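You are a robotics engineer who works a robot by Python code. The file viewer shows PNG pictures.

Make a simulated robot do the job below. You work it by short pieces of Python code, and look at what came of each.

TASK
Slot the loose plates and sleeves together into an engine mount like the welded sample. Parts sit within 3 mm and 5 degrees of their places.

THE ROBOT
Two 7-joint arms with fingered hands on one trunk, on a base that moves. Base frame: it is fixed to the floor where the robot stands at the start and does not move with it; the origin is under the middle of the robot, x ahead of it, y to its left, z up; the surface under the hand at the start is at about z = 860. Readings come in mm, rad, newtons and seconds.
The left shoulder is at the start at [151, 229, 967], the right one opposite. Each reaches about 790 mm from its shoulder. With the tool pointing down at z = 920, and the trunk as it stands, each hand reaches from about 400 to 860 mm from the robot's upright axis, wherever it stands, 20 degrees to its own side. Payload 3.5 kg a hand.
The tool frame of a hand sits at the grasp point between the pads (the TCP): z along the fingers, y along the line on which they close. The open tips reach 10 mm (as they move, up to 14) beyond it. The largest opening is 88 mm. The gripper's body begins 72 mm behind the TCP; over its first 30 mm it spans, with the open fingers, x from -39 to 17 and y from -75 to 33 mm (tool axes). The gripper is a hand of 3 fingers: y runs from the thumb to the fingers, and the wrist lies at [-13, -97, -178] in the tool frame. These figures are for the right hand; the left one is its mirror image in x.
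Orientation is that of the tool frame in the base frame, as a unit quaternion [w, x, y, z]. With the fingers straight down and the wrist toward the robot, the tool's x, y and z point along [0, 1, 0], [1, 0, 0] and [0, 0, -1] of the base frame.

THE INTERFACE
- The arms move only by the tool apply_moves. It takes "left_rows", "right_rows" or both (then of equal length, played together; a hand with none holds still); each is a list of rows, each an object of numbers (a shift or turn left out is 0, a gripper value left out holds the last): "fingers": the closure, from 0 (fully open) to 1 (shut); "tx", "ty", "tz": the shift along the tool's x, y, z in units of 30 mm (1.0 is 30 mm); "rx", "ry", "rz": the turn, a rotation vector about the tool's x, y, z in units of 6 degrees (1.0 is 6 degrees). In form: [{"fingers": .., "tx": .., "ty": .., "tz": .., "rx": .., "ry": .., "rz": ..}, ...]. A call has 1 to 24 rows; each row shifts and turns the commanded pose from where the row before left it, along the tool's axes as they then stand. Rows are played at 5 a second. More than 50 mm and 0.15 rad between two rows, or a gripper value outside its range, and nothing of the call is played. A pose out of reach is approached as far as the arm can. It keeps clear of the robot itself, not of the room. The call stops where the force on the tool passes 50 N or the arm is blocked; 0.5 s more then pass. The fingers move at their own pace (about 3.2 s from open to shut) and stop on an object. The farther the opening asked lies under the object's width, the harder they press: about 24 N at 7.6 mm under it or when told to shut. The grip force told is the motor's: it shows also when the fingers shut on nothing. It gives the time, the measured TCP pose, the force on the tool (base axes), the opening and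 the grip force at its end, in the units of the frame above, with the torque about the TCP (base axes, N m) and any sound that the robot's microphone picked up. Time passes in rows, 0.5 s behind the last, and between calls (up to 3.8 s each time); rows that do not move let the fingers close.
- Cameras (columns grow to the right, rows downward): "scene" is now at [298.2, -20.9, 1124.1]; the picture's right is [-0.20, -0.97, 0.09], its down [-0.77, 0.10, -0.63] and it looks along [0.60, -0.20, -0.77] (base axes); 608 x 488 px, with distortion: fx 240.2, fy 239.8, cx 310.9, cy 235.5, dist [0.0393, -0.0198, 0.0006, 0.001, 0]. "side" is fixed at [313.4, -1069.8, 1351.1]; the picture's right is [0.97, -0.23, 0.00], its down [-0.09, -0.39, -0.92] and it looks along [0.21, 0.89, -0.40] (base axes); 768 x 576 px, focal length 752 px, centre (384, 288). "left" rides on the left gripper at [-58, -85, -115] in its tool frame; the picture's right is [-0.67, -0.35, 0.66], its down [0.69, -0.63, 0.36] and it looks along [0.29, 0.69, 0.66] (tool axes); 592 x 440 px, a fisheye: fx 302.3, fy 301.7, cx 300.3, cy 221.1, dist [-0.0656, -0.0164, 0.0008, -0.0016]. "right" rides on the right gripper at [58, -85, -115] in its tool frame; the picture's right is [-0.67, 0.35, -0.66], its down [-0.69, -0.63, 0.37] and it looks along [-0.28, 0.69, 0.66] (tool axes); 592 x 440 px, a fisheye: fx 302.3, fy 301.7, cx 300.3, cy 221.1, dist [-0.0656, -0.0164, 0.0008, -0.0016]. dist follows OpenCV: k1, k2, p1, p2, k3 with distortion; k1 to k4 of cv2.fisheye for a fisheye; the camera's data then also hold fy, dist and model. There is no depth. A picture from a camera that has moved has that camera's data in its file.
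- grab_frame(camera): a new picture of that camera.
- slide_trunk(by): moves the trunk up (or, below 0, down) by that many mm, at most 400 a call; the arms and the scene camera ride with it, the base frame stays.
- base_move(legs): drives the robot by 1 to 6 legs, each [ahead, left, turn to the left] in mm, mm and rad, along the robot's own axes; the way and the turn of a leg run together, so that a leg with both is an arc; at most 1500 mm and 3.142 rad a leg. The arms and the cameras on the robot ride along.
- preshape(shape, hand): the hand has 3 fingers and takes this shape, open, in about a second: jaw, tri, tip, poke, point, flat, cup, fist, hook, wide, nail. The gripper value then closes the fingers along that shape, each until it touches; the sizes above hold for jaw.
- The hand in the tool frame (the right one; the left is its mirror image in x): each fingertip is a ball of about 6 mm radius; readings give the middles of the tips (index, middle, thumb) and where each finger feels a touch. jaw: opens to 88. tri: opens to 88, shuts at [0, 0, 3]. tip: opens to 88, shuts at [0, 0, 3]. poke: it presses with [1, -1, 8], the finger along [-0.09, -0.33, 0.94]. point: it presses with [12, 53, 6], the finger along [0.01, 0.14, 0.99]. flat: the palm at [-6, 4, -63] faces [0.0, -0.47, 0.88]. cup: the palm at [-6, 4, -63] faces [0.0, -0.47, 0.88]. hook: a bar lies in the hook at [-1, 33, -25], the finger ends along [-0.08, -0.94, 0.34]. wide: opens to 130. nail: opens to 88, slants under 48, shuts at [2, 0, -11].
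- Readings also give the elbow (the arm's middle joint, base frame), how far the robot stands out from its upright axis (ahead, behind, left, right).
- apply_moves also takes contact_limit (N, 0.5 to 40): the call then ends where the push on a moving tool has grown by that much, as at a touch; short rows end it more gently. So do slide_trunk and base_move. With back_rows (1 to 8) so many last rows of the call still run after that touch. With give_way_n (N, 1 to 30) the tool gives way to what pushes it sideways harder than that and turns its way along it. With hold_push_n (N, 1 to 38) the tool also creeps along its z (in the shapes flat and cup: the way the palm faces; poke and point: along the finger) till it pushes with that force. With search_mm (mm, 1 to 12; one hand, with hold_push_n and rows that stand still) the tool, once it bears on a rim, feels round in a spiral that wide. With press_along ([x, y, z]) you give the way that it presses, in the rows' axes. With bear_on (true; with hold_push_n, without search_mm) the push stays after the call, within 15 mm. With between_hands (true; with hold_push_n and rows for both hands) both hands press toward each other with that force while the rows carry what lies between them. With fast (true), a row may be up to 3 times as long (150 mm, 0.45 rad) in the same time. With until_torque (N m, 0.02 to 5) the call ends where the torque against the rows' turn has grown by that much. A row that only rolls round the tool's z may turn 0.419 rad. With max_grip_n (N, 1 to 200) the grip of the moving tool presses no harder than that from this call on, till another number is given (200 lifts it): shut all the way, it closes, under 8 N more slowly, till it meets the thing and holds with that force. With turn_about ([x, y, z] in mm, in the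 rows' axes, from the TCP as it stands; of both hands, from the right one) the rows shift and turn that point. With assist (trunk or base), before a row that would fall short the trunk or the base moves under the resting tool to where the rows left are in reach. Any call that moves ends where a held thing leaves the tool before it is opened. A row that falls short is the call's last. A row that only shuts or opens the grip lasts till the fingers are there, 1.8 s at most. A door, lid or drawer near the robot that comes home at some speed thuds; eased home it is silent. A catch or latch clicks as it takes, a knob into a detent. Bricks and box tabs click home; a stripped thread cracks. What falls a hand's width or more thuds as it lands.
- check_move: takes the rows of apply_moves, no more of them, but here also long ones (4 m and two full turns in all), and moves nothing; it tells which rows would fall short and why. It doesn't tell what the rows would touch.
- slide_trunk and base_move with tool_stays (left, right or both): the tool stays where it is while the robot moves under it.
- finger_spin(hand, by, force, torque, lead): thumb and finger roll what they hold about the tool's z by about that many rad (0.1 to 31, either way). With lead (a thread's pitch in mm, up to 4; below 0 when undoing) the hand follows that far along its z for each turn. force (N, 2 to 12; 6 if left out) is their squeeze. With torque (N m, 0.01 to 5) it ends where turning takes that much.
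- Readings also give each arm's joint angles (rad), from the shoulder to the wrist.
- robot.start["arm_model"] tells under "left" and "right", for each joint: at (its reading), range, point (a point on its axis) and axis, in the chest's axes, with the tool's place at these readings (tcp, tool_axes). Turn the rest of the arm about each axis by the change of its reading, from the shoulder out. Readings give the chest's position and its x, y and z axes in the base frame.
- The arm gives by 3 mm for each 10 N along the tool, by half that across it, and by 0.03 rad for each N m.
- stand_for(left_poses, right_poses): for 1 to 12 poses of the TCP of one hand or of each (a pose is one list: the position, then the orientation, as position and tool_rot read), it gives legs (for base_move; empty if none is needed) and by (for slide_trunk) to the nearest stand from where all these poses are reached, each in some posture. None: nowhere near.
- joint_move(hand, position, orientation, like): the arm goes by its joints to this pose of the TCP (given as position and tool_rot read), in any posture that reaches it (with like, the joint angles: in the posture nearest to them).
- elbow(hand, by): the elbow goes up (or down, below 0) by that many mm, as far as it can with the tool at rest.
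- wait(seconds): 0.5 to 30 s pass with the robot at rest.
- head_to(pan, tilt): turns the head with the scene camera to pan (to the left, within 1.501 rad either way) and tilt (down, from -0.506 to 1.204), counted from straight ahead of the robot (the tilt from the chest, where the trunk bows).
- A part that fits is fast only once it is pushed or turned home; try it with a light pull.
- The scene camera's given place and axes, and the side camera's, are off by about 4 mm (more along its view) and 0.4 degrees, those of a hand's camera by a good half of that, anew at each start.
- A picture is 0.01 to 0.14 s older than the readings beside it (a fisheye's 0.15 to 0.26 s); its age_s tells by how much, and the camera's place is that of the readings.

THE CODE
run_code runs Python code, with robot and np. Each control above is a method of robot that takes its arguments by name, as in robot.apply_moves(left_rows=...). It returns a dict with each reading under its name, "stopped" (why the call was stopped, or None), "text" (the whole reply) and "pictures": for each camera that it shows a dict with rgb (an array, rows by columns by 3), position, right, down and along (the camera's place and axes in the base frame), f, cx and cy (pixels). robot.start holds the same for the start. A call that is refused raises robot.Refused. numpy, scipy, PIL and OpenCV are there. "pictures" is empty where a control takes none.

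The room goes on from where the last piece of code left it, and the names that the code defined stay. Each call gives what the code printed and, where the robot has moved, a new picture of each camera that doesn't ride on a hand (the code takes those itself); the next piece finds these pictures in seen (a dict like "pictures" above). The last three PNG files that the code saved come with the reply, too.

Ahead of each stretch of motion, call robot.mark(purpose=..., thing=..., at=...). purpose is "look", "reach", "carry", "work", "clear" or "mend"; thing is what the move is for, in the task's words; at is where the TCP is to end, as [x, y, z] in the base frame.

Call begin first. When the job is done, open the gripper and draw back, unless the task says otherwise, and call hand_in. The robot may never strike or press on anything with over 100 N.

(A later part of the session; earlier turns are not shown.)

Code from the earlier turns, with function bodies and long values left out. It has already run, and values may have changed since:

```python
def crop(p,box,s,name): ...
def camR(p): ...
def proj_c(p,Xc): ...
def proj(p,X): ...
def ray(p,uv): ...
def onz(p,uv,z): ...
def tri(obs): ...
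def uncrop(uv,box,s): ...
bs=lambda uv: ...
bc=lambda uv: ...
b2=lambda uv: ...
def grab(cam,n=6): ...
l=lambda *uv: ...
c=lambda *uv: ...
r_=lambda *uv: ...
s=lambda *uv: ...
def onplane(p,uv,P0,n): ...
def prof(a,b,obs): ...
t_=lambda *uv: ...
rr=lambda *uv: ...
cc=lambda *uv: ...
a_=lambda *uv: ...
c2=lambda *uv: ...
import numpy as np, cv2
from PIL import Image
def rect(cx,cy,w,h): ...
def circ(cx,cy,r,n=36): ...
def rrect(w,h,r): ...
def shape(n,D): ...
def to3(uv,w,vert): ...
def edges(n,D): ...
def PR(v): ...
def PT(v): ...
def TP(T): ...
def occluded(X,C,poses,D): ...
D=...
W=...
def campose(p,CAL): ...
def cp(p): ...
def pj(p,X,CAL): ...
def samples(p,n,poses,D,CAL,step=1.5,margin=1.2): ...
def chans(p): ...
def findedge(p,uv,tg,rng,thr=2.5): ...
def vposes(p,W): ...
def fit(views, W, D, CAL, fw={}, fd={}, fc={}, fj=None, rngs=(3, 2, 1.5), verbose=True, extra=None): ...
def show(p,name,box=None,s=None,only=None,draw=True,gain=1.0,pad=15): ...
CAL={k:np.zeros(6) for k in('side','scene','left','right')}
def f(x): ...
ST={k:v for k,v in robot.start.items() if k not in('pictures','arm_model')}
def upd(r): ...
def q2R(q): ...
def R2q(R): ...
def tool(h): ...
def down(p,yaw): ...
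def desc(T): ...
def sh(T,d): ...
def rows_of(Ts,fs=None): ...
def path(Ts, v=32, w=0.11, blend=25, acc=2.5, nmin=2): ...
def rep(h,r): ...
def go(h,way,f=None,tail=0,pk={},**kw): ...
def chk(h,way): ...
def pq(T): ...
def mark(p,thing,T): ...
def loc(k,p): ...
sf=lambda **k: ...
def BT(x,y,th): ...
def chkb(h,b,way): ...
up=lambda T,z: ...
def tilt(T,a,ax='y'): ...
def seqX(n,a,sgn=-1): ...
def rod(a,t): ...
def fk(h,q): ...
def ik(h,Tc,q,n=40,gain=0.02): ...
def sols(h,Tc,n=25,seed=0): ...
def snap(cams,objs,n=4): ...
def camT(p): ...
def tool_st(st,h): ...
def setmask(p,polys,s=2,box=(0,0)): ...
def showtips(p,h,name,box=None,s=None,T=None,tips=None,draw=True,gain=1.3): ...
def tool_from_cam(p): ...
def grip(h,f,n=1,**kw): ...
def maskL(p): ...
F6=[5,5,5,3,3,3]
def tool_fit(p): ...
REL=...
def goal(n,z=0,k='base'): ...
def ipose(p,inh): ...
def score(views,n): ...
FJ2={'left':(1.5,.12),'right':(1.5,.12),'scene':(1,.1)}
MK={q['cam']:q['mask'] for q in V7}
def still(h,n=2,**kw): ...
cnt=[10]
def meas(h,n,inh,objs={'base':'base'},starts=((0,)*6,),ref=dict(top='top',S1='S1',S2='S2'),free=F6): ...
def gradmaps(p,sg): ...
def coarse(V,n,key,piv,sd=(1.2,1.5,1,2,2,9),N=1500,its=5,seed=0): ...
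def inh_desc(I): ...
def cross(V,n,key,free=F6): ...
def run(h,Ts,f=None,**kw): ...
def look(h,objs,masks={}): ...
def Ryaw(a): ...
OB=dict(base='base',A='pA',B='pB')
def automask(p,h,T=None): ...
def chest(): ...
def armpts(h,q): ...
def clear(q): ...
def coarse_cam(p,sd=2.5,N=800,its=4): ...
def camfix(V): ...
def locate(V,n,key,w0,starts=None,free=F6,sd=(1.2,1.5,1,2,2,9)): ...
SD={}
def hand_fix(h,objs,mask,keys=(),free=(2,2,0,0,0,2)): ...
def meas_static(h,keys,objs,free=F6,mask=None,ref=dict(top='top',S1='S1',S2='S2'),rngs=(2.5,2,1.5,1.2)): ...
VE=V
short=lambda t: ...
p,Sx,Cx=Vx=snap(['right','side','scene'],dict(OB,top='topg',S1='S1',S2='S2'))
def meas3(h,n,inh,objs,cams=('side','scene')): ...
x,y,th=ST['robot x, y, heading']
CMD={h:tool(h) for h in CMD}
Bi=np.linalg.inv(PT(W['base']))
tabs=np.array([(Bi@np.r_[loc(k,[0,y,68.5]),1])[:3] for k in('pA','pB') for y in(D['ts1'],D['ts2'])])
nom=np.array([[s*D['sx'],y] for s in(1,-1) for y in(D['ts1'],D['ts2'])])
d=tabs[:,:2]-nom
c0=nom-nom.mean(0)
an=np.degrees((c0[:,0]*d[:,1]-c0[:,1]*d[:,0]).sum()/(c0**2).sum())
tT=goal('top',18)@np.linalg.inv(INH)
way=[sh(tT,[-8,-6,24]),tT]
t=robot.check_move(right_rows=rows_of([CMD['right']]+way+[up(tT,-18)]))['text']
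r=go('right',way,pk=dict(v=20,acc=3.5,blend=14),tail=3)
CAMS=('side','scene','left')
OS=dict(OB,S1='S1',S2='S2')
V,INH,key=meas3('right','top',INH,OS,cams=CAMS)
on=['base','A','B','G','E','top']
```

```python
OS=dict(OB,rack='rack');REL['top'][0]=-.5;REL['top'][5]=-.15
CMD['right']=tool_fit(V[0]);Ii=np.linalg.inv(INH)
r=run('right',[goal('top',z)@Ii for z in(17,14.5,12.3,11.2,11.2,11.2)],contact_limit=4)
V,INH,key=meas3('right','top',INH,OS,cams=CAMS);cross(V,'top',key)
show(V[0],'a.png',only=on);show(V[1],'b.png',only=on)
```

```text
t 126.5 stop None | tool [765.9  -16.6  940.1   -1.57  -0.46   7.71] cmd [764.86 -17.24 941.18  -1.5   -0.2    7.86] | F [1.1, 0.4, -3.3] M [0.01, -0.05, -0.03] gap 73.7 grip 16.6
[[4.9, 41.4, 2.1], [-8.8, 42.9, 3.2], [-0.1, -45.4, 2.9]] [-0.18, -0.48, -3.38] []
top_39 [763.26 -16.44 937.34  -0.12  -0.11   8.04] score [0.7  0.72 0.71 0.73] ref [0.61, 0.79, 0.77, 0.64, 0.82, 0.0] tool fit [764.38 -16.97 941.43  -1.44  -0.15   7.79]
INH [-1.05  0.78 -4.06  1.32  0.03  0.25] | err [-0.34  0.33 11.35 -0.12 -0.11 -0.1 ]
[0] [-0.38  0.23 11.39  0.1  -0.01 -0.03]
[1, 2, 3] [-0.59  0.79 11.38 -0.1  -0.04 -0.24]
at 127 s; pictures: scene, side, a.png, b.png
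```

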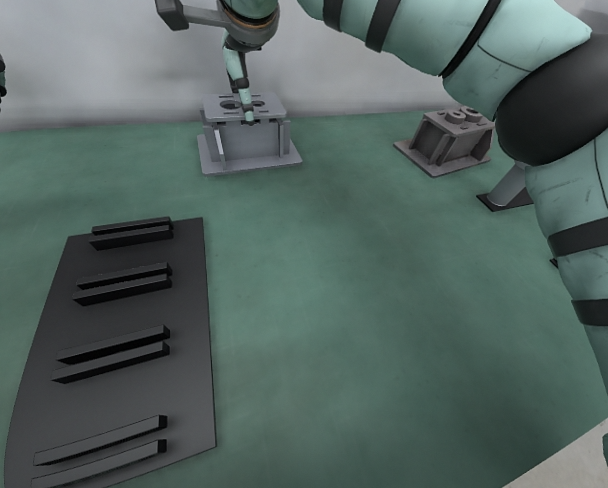

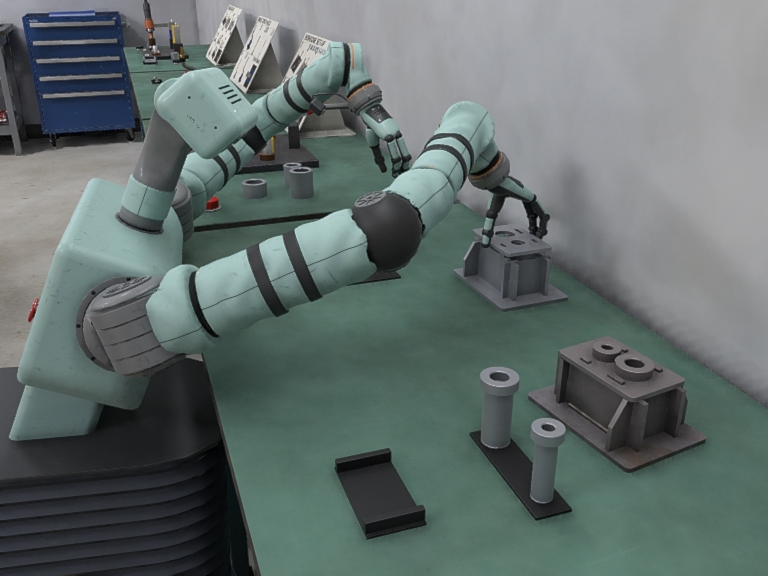

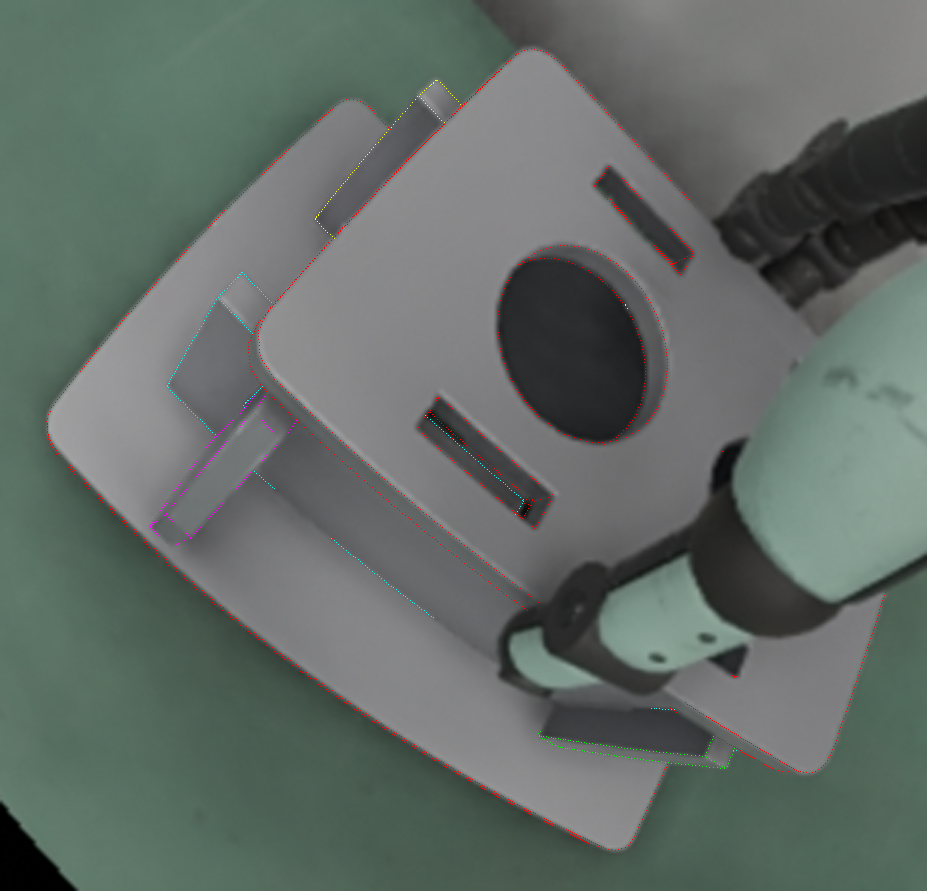

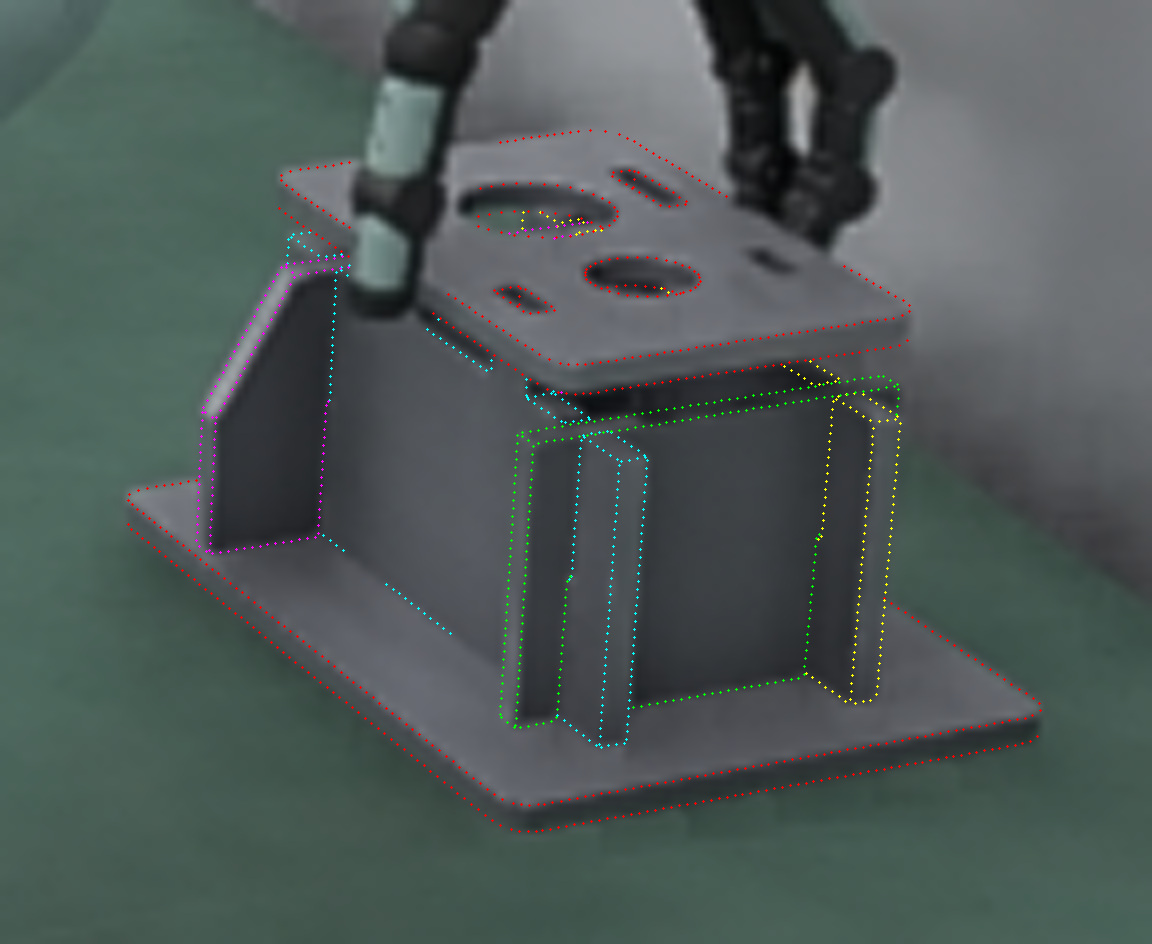

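```python
CMD['right']=tool_fit(V[0]);Ii=np.linalg.inv(INH)
mark('work','top plate',goal('top')@Ii)
r=run('right',[goal('top',z)@Ii for z in(10.3,9.2,8,6.6,5,3.4,1.8,.2,-1.2,-1.6,-1.6,-1.6)],contact_limit=6)
V,INH,key=meas3('right','top',INH,OS,cams=CAMS);cross(V,'top',key)
show(V[0],'a.png',only=on);show(V[1],'b.png',only=on,draw=False)
```

```text
t 129.1 stop None | tool [768.1  -18.7  929.4   -1.38   0.02   8.03] cmd [764.77 -17.25 928.48  -1.32  -0.03   7.89] | F [-0.6, 2.1, -0.8] M [-0.01, -0.07, 0.07] gap 73.3 grip 15.5
[[4.9, 41.4, 2.1], [-8.8, 42.9, 3.2], [-0.1, -45.4, 2.9]] [-0.58, 1.84, -0.67] []
top_40 [763.99 -17.04 925.96  -0.11  -0.14   7.88] score [0.69 0.77 0.7  0.72] ref [0.61, 0.71, 0.73, 0.71, 0.72, 0.0] tool fit [765.56 -18.08 929.61  -1.3    0.22   7.96]
INH [-1.39  1.33 -3.62  1.19 -0.36 -0.09] | err [ 0.31 -0.37 -0.03 -0.11 -0.14 -0.25]
[0] [ 0.38 -0.44 -0.12 -0.13 -0.24 -0.26]
[1, 2, 3] [ 0.07 -0.06 -0.01 -0.02  0.02  0.01]
at 129 s; pictures: scene, side, a.png, b.png
```

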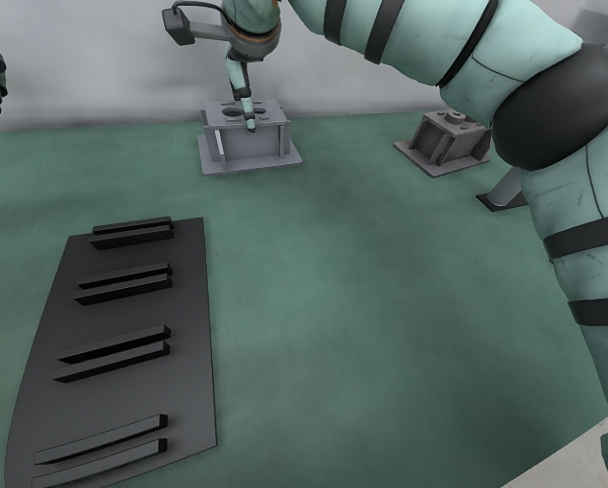

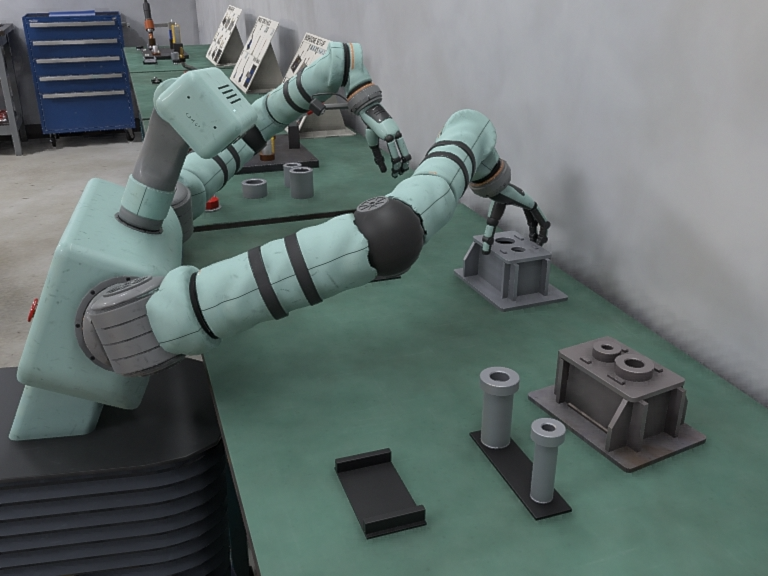

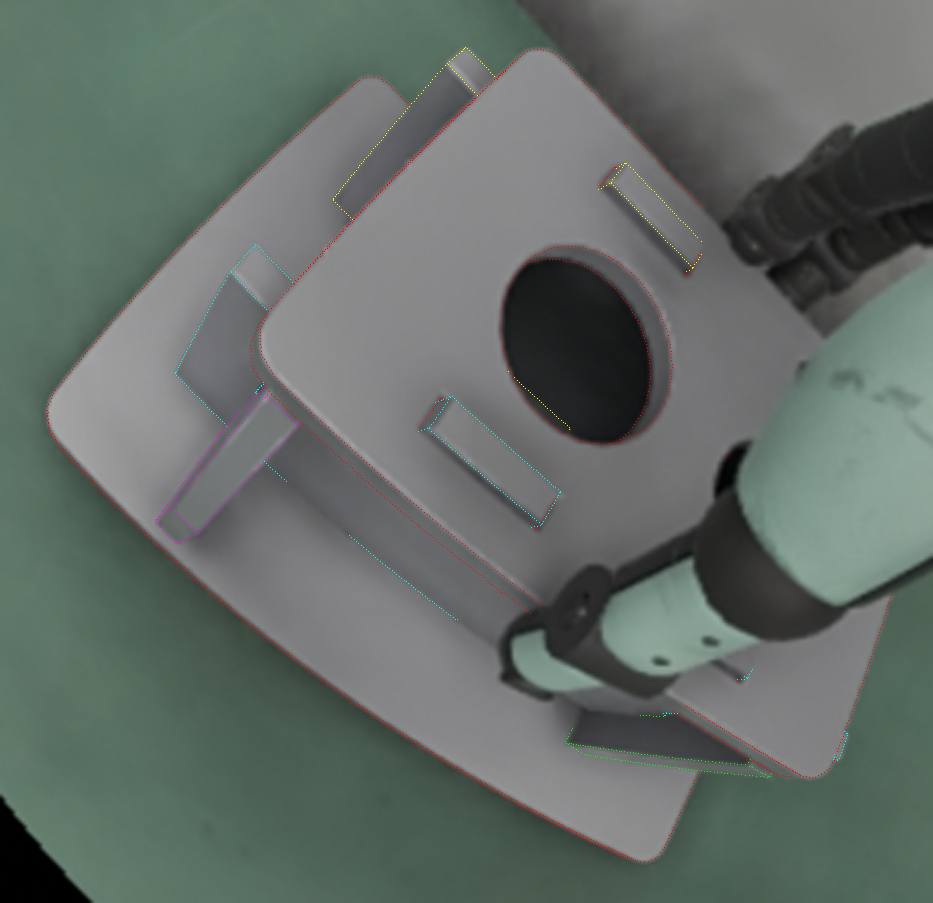

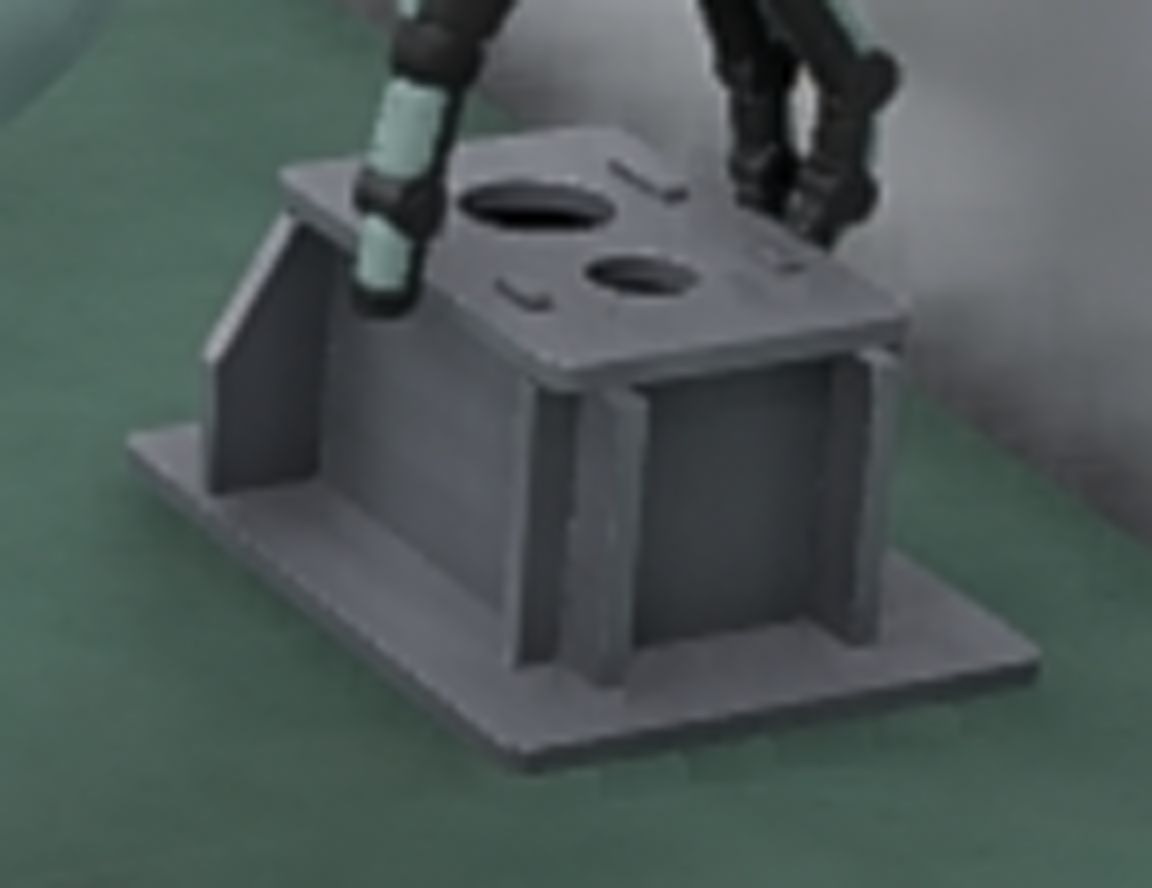

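```python
W['pT']=W[key].copy(); OB['top']='pT'; OS=dict(OB,rack='rack')
print(ST['left_fingertips'],ST['right_fingertips'],desc(CMD['right']),desc(tool('right')),W['rack'])
print(ST.keys())
T0=CMD['right']
for yw in (-30,-40):
    pre=down([W['S1'][0],W['S1'][1],975],yw)
    print(yw);chk('right',[up(T0,55),up(pre,15),pre,up(pre,-28)])
g=goal('S1')[:3,3]
pre=down([W['S1'][0],W['S1'][1],975],-35)
for yw in (-15,-25,-33):
    pl=down([g[0],g[1],g[2]+12],yw)
    print('place',yw);chk('right',[up(T0,55),pre,up(pre,40),up(pl,82),pl])
```

```text
[[-6.4, 17.3, 2.0], [8.7, 16.9, 3.0], [0.0, -17.9, 2.3]] [[4.9, 41.4, 2.1], [-8.8, 42.9, 3.2], [-0.1, -45.4, 2.9]] [764.77 -17.25 928.48  -1.32  -0.03   7.89] [768.1  -18.7  929.4   -1.38   0.02   8.03] [468.99 114.73 864.04   0.     0.     6.13]
dict_keys(['stopped', 'text', 'time_s', 'left_position', 'left_tool_rot', 'left_wrist_force', 'left_ft_torque', 'left_finger_gap', 'left_grip_force', 'left_shape', 'left_fingertips', 'left_joint angles', 'left_elbow', 'right_position', 'right_tool_rot', 'right_wrist_force', 'right_ft_torque', 'right_finger_gap', 'right_grip_force', 'right_shape', 'right_fingertips', 'right_joint angles', 'right_elbow', 'trunk travel left (down, up)', 'robot x, y, heading', 'stands out', 'chest position', 'chest axes', 'head pan, tilt', "left joints allow a turn about the tool's z of", 'left_mean force', 'left_touch', 'right_mean force', "right joints allow a turn about the tool's z of", 'right_touch'])
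-30
every row is in reach
right fingertips at the last pose, as now bent (base frame): [[627.0, -441.0, 944.0], [621.0, -454.0, 944.0], [549.0, -402.0, 945.0]]
-40
every row is in reach
right fingertips at the last pose, as now bent (base frame): [[624.0, -448.0, 944.0], [616.0, -459.0, 944.0], [554.0, -396.0, 945.0]]
place -15
every row is in reach
right fingertips at the last pose, as now bent (base frame): [[804.0, -3.0, 940.0], [802.0, -17.0, 940.0], [719.0, 15.0, 941.0]]
place -25
every row is in reach
right fingertips at the last pose, as now bent (base frame): [[803.0, -10.0, 940.0], [798.0, -23.0, 940.0], [722.0, 22.0, 941.0]]
place -33
right hand would fall short: row 4 (row 4: the arm is stretched; short by 9.0 mm and 0.0 rad; another posture of the arm reaches the last pose; with assist the robot looks for a place from which the rows are in reach)
right fingertips at the last pose, as now bent (base frame): [[801.0, -15.0, 940.0], [794.0, -28.0, 940.0], [725.0, 28.0, 941.0]]
at 129 s; pictures: scene, side
```

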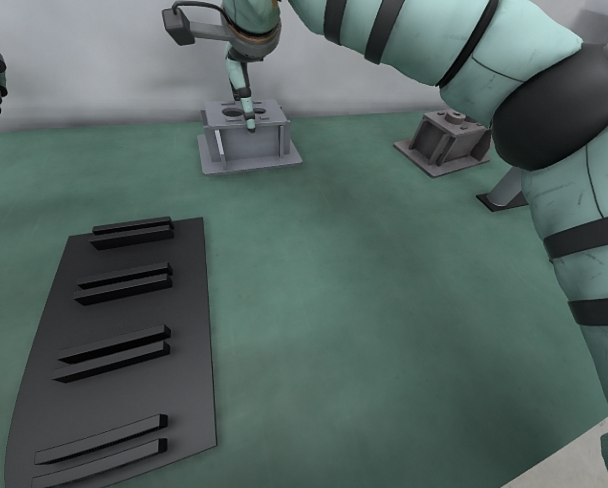

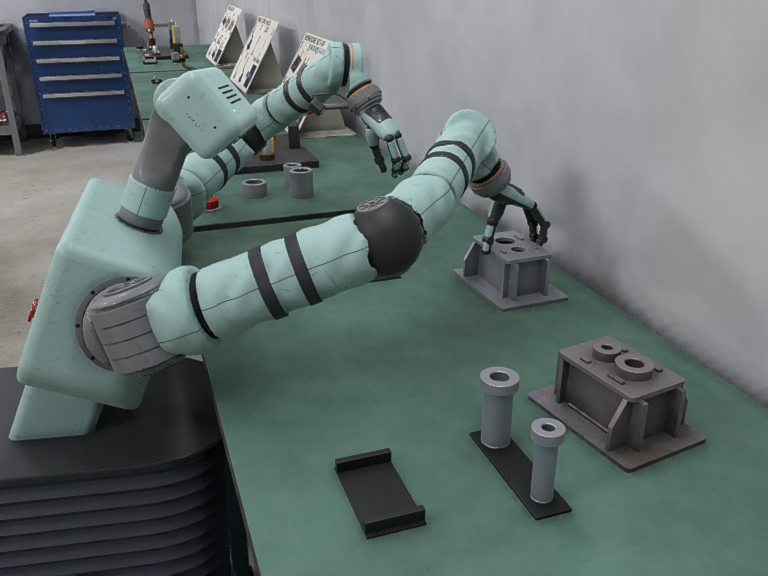

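```python
T0=CMD['right'].copy()
mark('clear','top plate',up(T0,45))
r=grip('right',0.0,2)
print(r['right_finger_gap'],r.get('right_touch'))
if r['right_finger_gap']>85:
    pre=down([W['S1'][0],W['S1'][1],972],-30)
    way=[up(T0,62),up(pre,32),pre]
    Ts=path([CMD['right']]+way,v=38,blend=28)
    print(len(Ts),[desc(t) for t in Ts[:6]],[desc(t) for t in Ts[-4:]])
```

```text
t 131.1 stop None | tool [767.3  -18.3  928.7   -1.37   0.18   7.95] cmd [764.77 -17.25 928.48  -1.32  -0.03   7.89] | F [0.3, -0.4, 0.0] M [-0.02, 0.01, 0.02] gap 79.2 grip 0.0
79.2 None
at 131 s; pictures: scene, side
```

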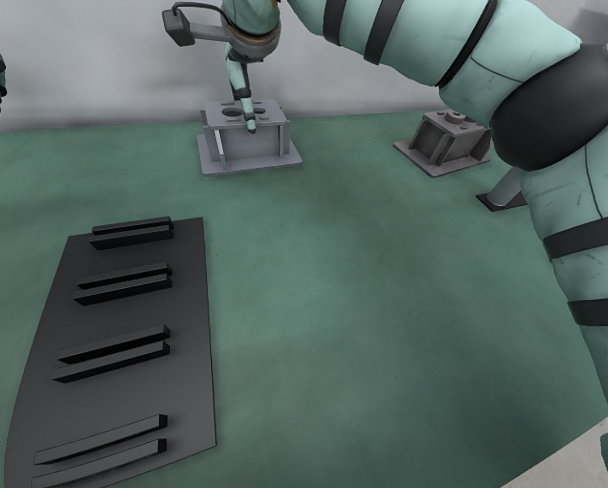

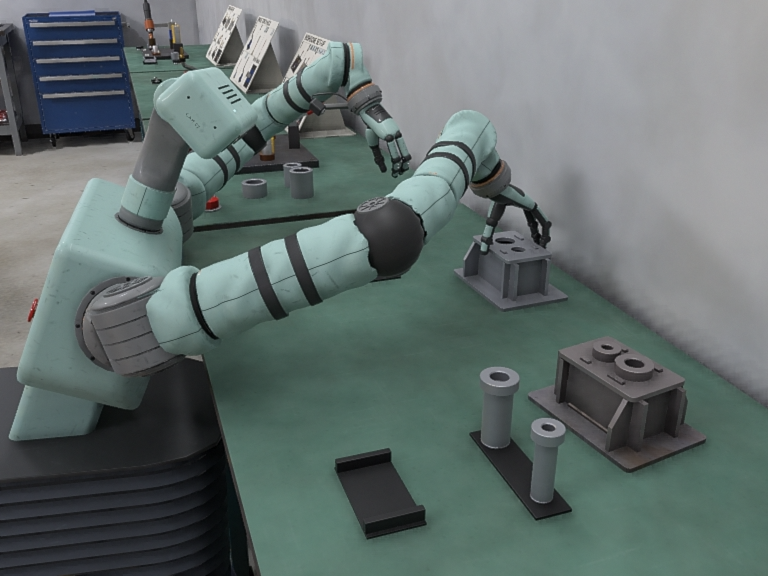

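```python
p,=snap(['right'],OB)
print(ST['right_finger_gap'],ST['right_fingertips'],ST.get('right_touch'))
r=robot.grab_frame(camera='right');print(r['text'][:1500])
Image.fromarray(p['rgb'].astype(np.uint8)).resize((1184,880)).save('a.png')
```

```text
79.2 [[4.5, 48.9, 1.6], [-9.2, 49.0, 3.2], [0.0, -49.7, 1.2]] [[5.3, 38.3, 1.6], [-8.2, 38.3, 2.5], [1.4, -41.6, -4.3]]
taken
at 134 s; pictures: a.png
```

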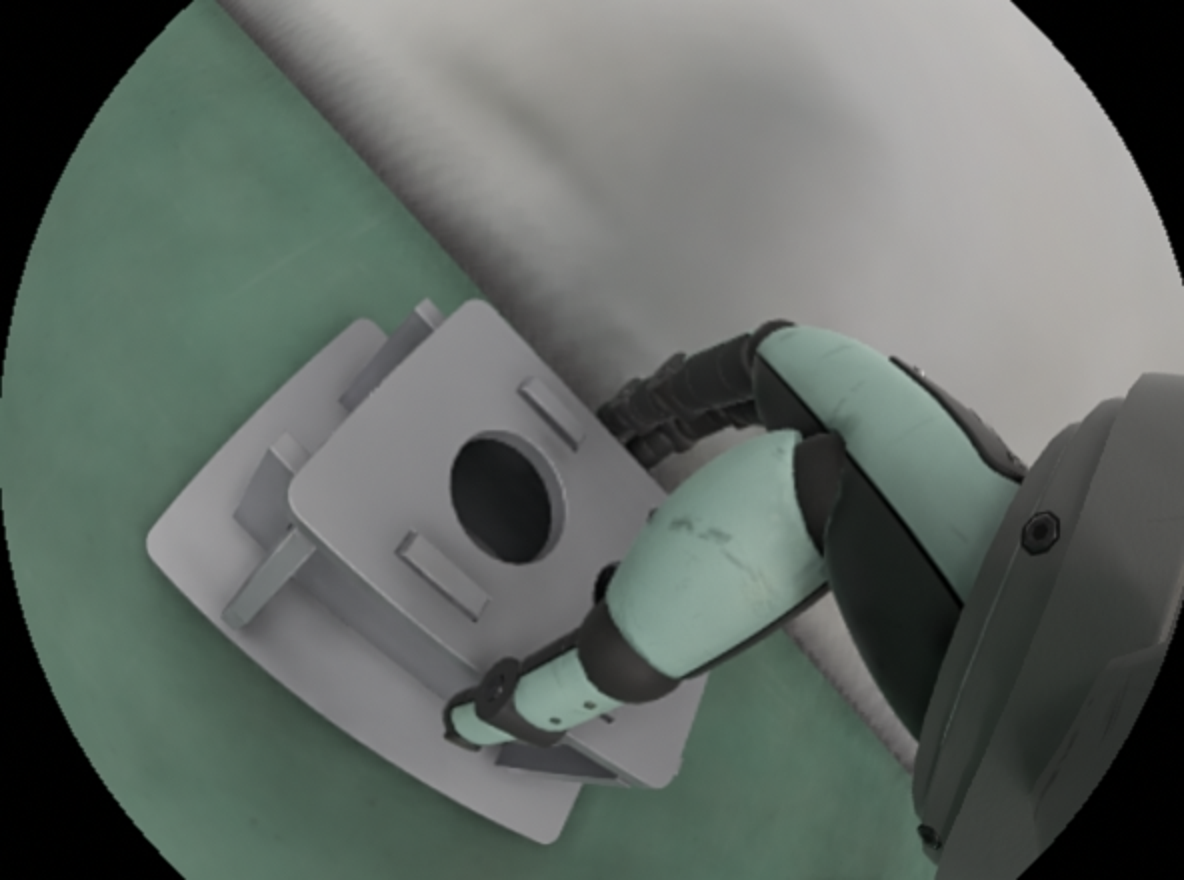

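```python
p['mask']=MK['right'];camfix([p]);fit([p],W,D,CAL,{},{},{},fj=FJ2,rngs=(2,1.5,1.2),verbose=False)
print(desc(tool_fit(p)))
CMD['right']=tool_fit(p);T0=CMD['right'].copy()
pre=down([W['S1'][0],W['S1'][1],972],-30)
way=[sh(T0,[-2,0,62]),up(pre,32),pre]
Ts=path([CMD['right']]+way,v=38,blend=28)
print(len(Ts));
for t in Ts:print(desc(t))
import dis
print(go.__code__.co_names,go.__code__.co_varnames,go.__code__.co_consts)
```

```text
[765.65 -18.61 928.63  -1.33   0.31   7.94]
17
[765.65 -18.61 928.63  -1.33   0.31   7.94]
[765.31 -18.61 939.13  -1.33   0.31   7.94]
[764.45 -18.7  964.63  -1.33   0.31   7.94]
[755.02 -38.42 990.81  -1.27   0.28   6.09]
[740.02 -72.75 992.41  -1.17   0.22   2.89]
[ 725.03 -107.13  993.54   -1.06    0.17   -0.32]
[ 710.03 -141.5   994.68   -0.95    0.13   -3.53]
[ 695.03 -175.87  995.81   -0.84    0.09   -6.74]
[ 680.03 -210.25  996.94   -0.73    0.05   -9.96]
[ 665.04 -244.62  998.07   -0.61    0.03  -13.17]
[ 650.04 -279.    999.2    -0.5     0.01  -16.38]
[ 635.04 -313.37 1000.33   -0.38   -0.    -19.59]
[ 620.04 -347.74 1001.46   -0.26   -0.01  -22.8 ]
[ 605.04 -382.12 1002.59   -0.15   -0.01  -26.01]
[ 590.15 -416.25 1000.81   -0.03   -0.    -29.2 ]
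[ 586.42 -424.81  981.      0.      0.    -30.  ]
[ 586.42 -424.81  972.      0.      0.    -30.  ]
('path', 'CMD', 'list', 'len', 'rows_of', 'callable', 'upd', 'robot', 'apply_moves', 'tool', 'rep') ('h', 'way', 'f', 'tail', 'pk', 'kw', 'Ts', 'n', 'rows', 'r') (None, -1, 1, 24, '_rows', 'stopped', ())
at 134 s; pictures: none, as the robot has not moved
```

```python
mark('clear','top plate',Ts[3])
mark('reach','large sleeve',pre)
TT=Ts[1:]+[Ts[-1]]*2
fs=[0.0]*3+[0.36]*(len(TT)-3)
r=run('right',TT,f=fs)
p,=snap(['right'],dict(S1='S1',S2='S2'))
showtips(p,'right','a.png',box=np.array([0,0,592,440]),s=2)
```

```text
t 138.4 stop None | tool [ 586.4  -423.    972.      0.28   -0.43  -29.64] cmd [ 586.42 -424.81  972.      0.      0.    -30.  ] | F [0.2, 0.2, 0.5] M [0.03, -0.02, 0.01] gap 57.6 grip 0.0
[[5.4, 34.3, 3.4], [-8.6, 33.7, 2.9], [-0.5, -35.3, 3.3]] [0.08, 0.12, -0.14] []
at 138 s; pictures: scene, side, a.png
```

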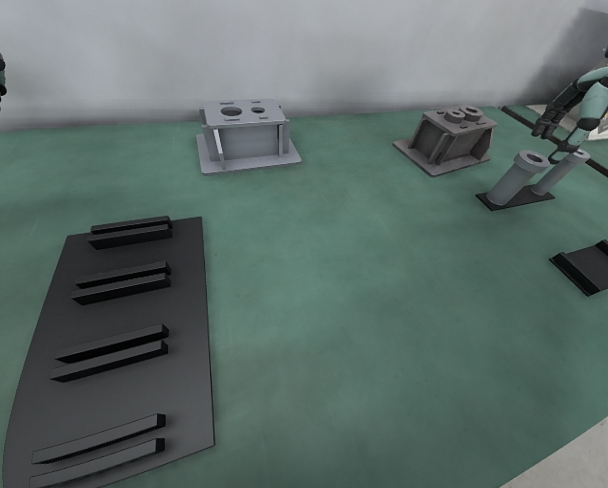

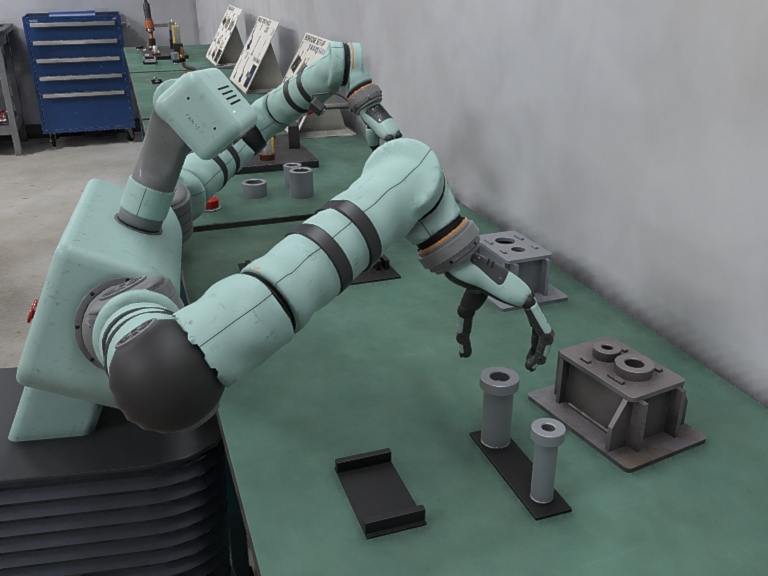

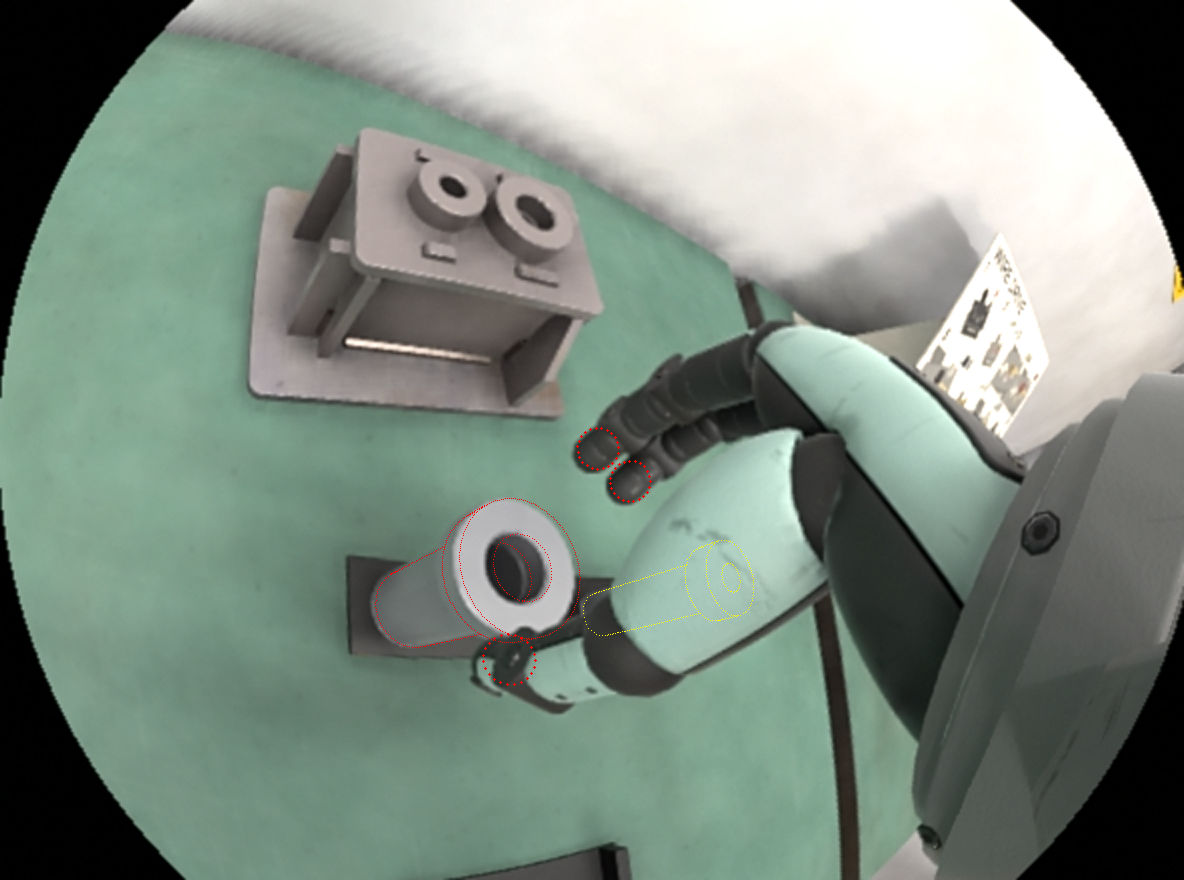

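```python
polyH=[(565,450),(590,415),(680,345),(770,312),(860,330),(940,365),(1030,450),(1110,385),(1184,360),(1184,880),(880,880),(905,760),(815,612),(690,690),(640,705),(560,722),(465,695),(468,650),(520,618),(575,605),(615,545),(640,515),(600,505),(595,480)]
setmask(p,[polyH]);MR58=p['mask'].copy();MRopen=MK['right'].copy()
p['objs']=dict(S1='S1')
S1o=W['S1'].copy()
camfix([p])
fit([p],W,D,CAL,{'S1':[4,4,2,0,0,0]},{},{},fj=FJ2,rngs=(3,2,1.5,1.2),verbose=True)
Tf=tool_fit(p);print(desc(Tf),desc(tool_from_cam(p)),W['S1'],score([p],'S1'))
I=np.linalg.inv(Tf)@PT(W['S1']);print(I[:3,3],I[:3,2])
show(p,'a.png',box=np.array([160,220,340,360]),s=6)
print(FJ2)
```

```text
| right: S1 276/0.19
S1 [ 586.06 -423.45  935.05    0.      0.      0.  ] +- [1.43 1.42 1.21]
[ 583.38 -420.86  972.63    0.22   -0.26  -29.85] [ 583.41 -420.54  972.3     0.29   -0.27  -29.85] [ 586.06 -423.45  935.05    0.      0.      0.  ] [0.66]
[-1.06  3.45 37.59] [ 0.  0. -1.]
{'left': (1.5, 0.12), 'right': (1.5, 0.12), 'scene': (1, 0.1)}
at 138 s; pictures: a.png
```

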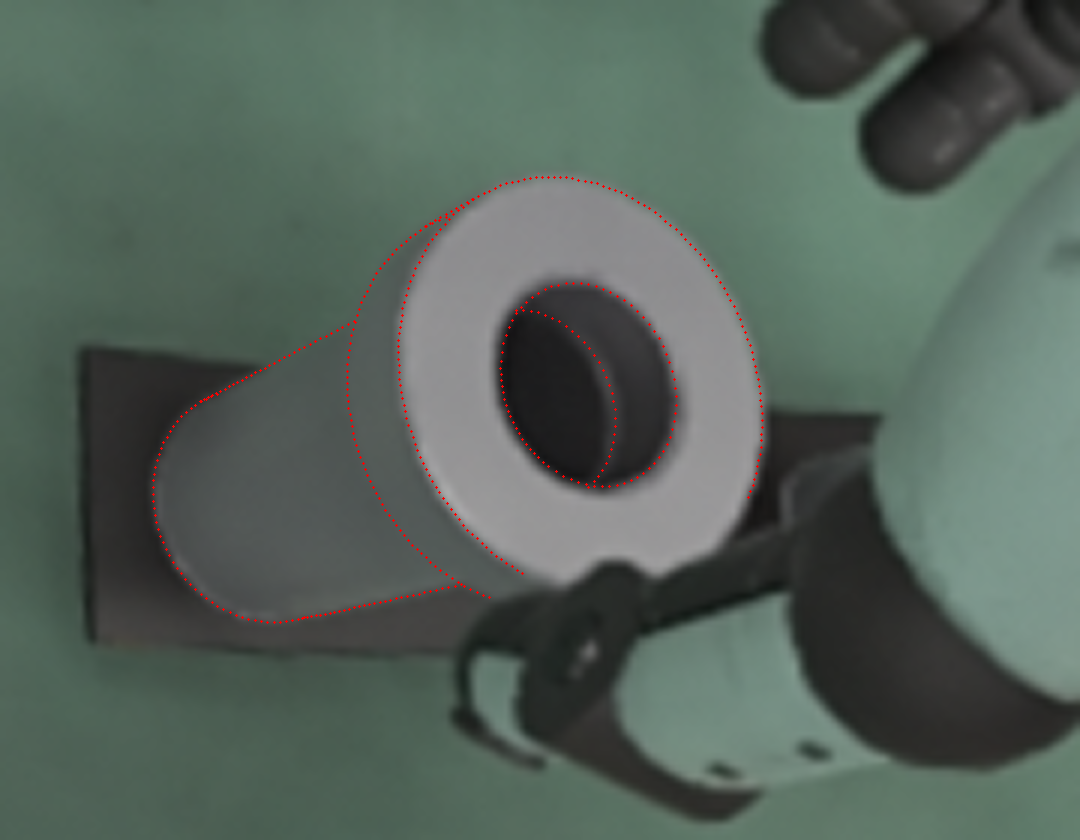

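```python
CMD['right']=Tf.copy()
def gpose(k,yaw,off=(-1.0,-0.2,10.2)):
    T=down(W[k][:3],yaw);T[:3,3]-=T[:3,:3]@np.array(off);return T
G=gpose('S1',-30);print(desc(G))
mark('reach','large sleeve',G)
Ts=path([CMD['right'],up(G,14),G],v=11,blend=6)
TT=Ts[1:]+[Ts[-1]]*2;print([desc(t)[:3] for t in TT])
r=run('right',TT,f=[0.42]*len(TT))
MK['right']=MR58
p=hand_fix('right',dict(S1='S1'),MR58,keys=('S1',),free=(1,1,0.5,0,0,0))
Tf=tool_fit(p);I=np.linalg.inv(Tf)@PT(W['S1']);print(I[:3,3],I[:3,2])
showtips(p,'right','a.png',box=np.array([160,180,360,380]),s=5,T=Tf)
```

```text
[ 586.73 -422.69  945.25    0.      0.    -30.  ]
[array([ 584.04, -421.22,  969.99]), array([ 585.62, -422.08,  963.57]), array([ 586.73, -422.68,  953.87]), array([ 586.73, -422.69,  947.6 ]), array([ 586.73, -422.69,  945.25]), array([ 586.73, -422.69,  945.25]), array([ 586.73, -422.69,  945.25])]
t 139.8 stop None | tool [ 592.2  -426.1   943.7     0.21    0.14  -30.25] cmd [ 586.73 -422.69  945.25    0.      0.    -30.  ] | F [0.0, -0.1, 0.0] M [0.0, 0.01, -0.02] gap 52.5 grip 0.1
[[4.1, 31.0, 2.4], [-9.2, 32.4, 3.4], [0.0, -31.5, 2.8]] [-0.03, -0.04, -0.32] []
 | right: S1 263/0.32
S1 [ 586.57 -423.83  935.06    0.      0.      0.  ] +- [0.84 0.84 0.47]
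tool fit [ 589.49 -423.45  944.47    0.07    0.16  -30.24] cam [ 590.53 -424.15  944.44    0.1     0.24  -30.23] {'S1': array([0.54])}
[-1.81 -2.31  9.41] [ 0. -0. -1.]
at 140 s; pictures: scene, side, a.png
```

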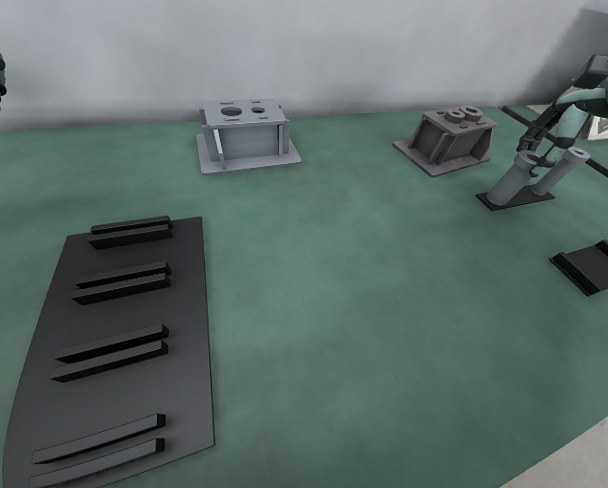

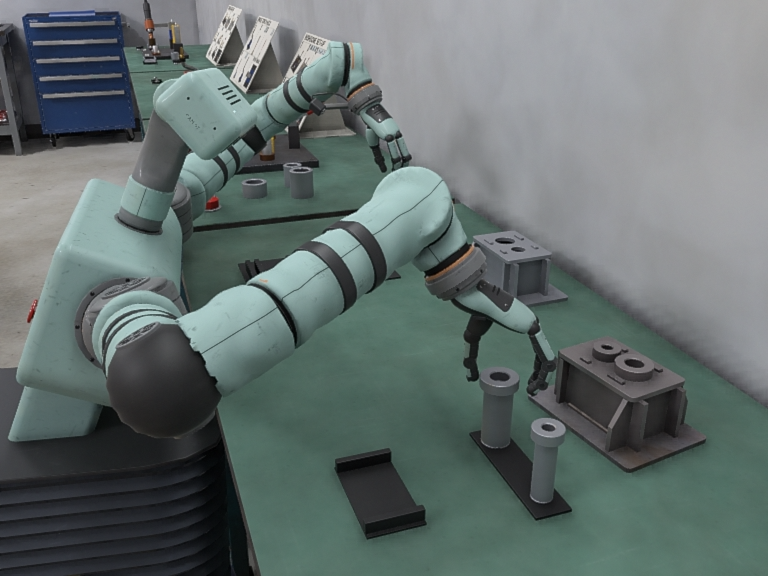

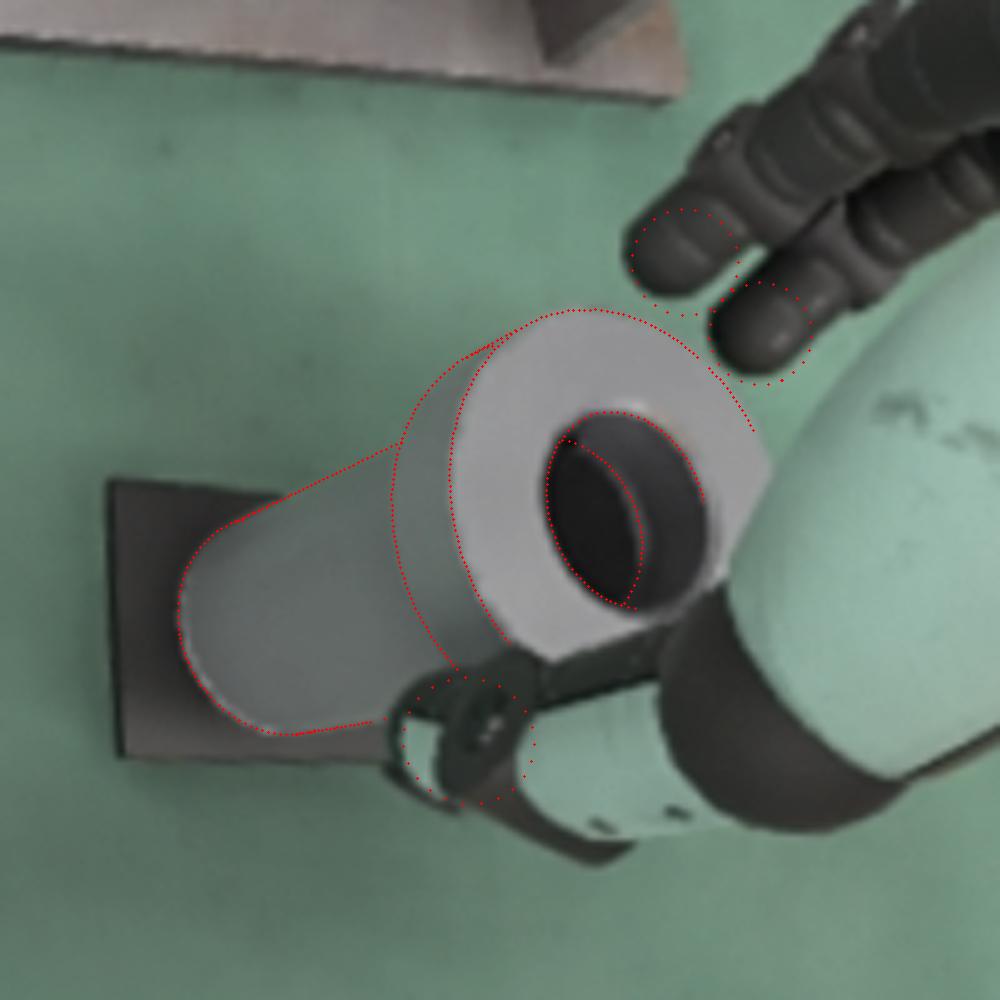

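```python
CMD['right']=Tf.copy()
G=Tf.copy();G[:3,3]+=Tf[:3,:3]@np.array([-0.6,-1.7,-0.5])
r=run('right',[G,G],f=[0.42,1.0],max_grip_n=16)
print(r['text'])
```

```text
t 141.6 stop None | tool [ 590.1  -425.8   943.5     0.16    0.04  -30.25] cmd [ 587.72 -423.12  944.97    0.07    0.16  -30.24] | F [0.2, 0.7, -0.4] M [-0.01, -0.03, 0.02] gap 32.0 grip 15.7
[[5.1, 21.0, 2.9], [-9.5, 22.2, 3.5], [0.5, -25.2, 3.2]] None []
time_s: 141.6
left_position: [622.4, 220.2, 1002.6]
left_tool_rot: [-0.025, 0.965, 0.239, 0.104]
left_wrist_force: [0.6, -0.3, -0.2]
left_ft_torque: [0.03, 0.04, -0.02]
left_finger_gap: 23.0
left_grip_force: 0.0
left_shape: jaw
left_fingertips: [[-6.4, 17.3, 2.0], [8.7, 16.9, 3.0], [0.0, -17.9, 2.3]]
left_joint angles: [1.944, 1.484, -0.805, 1.775, 2.41, -1.689, 0.246]
left_elbow: [378.4, 467.6, 1034.1]
right_position: [590.1, -425.8, 943.5]
right_tool_rot: [-0.001, 0.867, 0.498, 0.001]
right_wrist_force: [0.2, 0.7, -0.4]
right_ft_torque: [-0.01, -0.03, 0.02]
right_finger_gap: 32.0
right_grip_force: 15.7
right_shape: jaw
right_fingertips: [[5.1, 21.0, 2.9], [-9.5, 22.2, 3.5], [0.5, -25.2, 3.2]]
right_touch: [[3.6, 17.9, 2.6], [-8.9, 17.4, 3.6], [0.3, -22.2, 3.5]]
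right_joint angles: [2.292, 1.944, -1.45, 2.004, -2.306, 1.831, -2.655]
right_elbow: [254.4, -520.5, 1040.9]
right joints allow a turn about the tool's z of: [2.269, -0.349]
trunk travel left (down, up): [-51.0, 403.0]
robot x, y, heading: [48.5, -0.4, 0.002]
stands out: [603.0, 253.0, 541.0, 589.0]
chest position: [151.8, -3.8, 948.1]
chest axes: [[0.9087, 0.0004, -0.4176], [-0.0003, 1.0, 0.0003], [0.4176, -0.0002, 0.9087]]
head pan, tilt: [-0.227, 0.471]
at 142 s; pictures: scene, side
```

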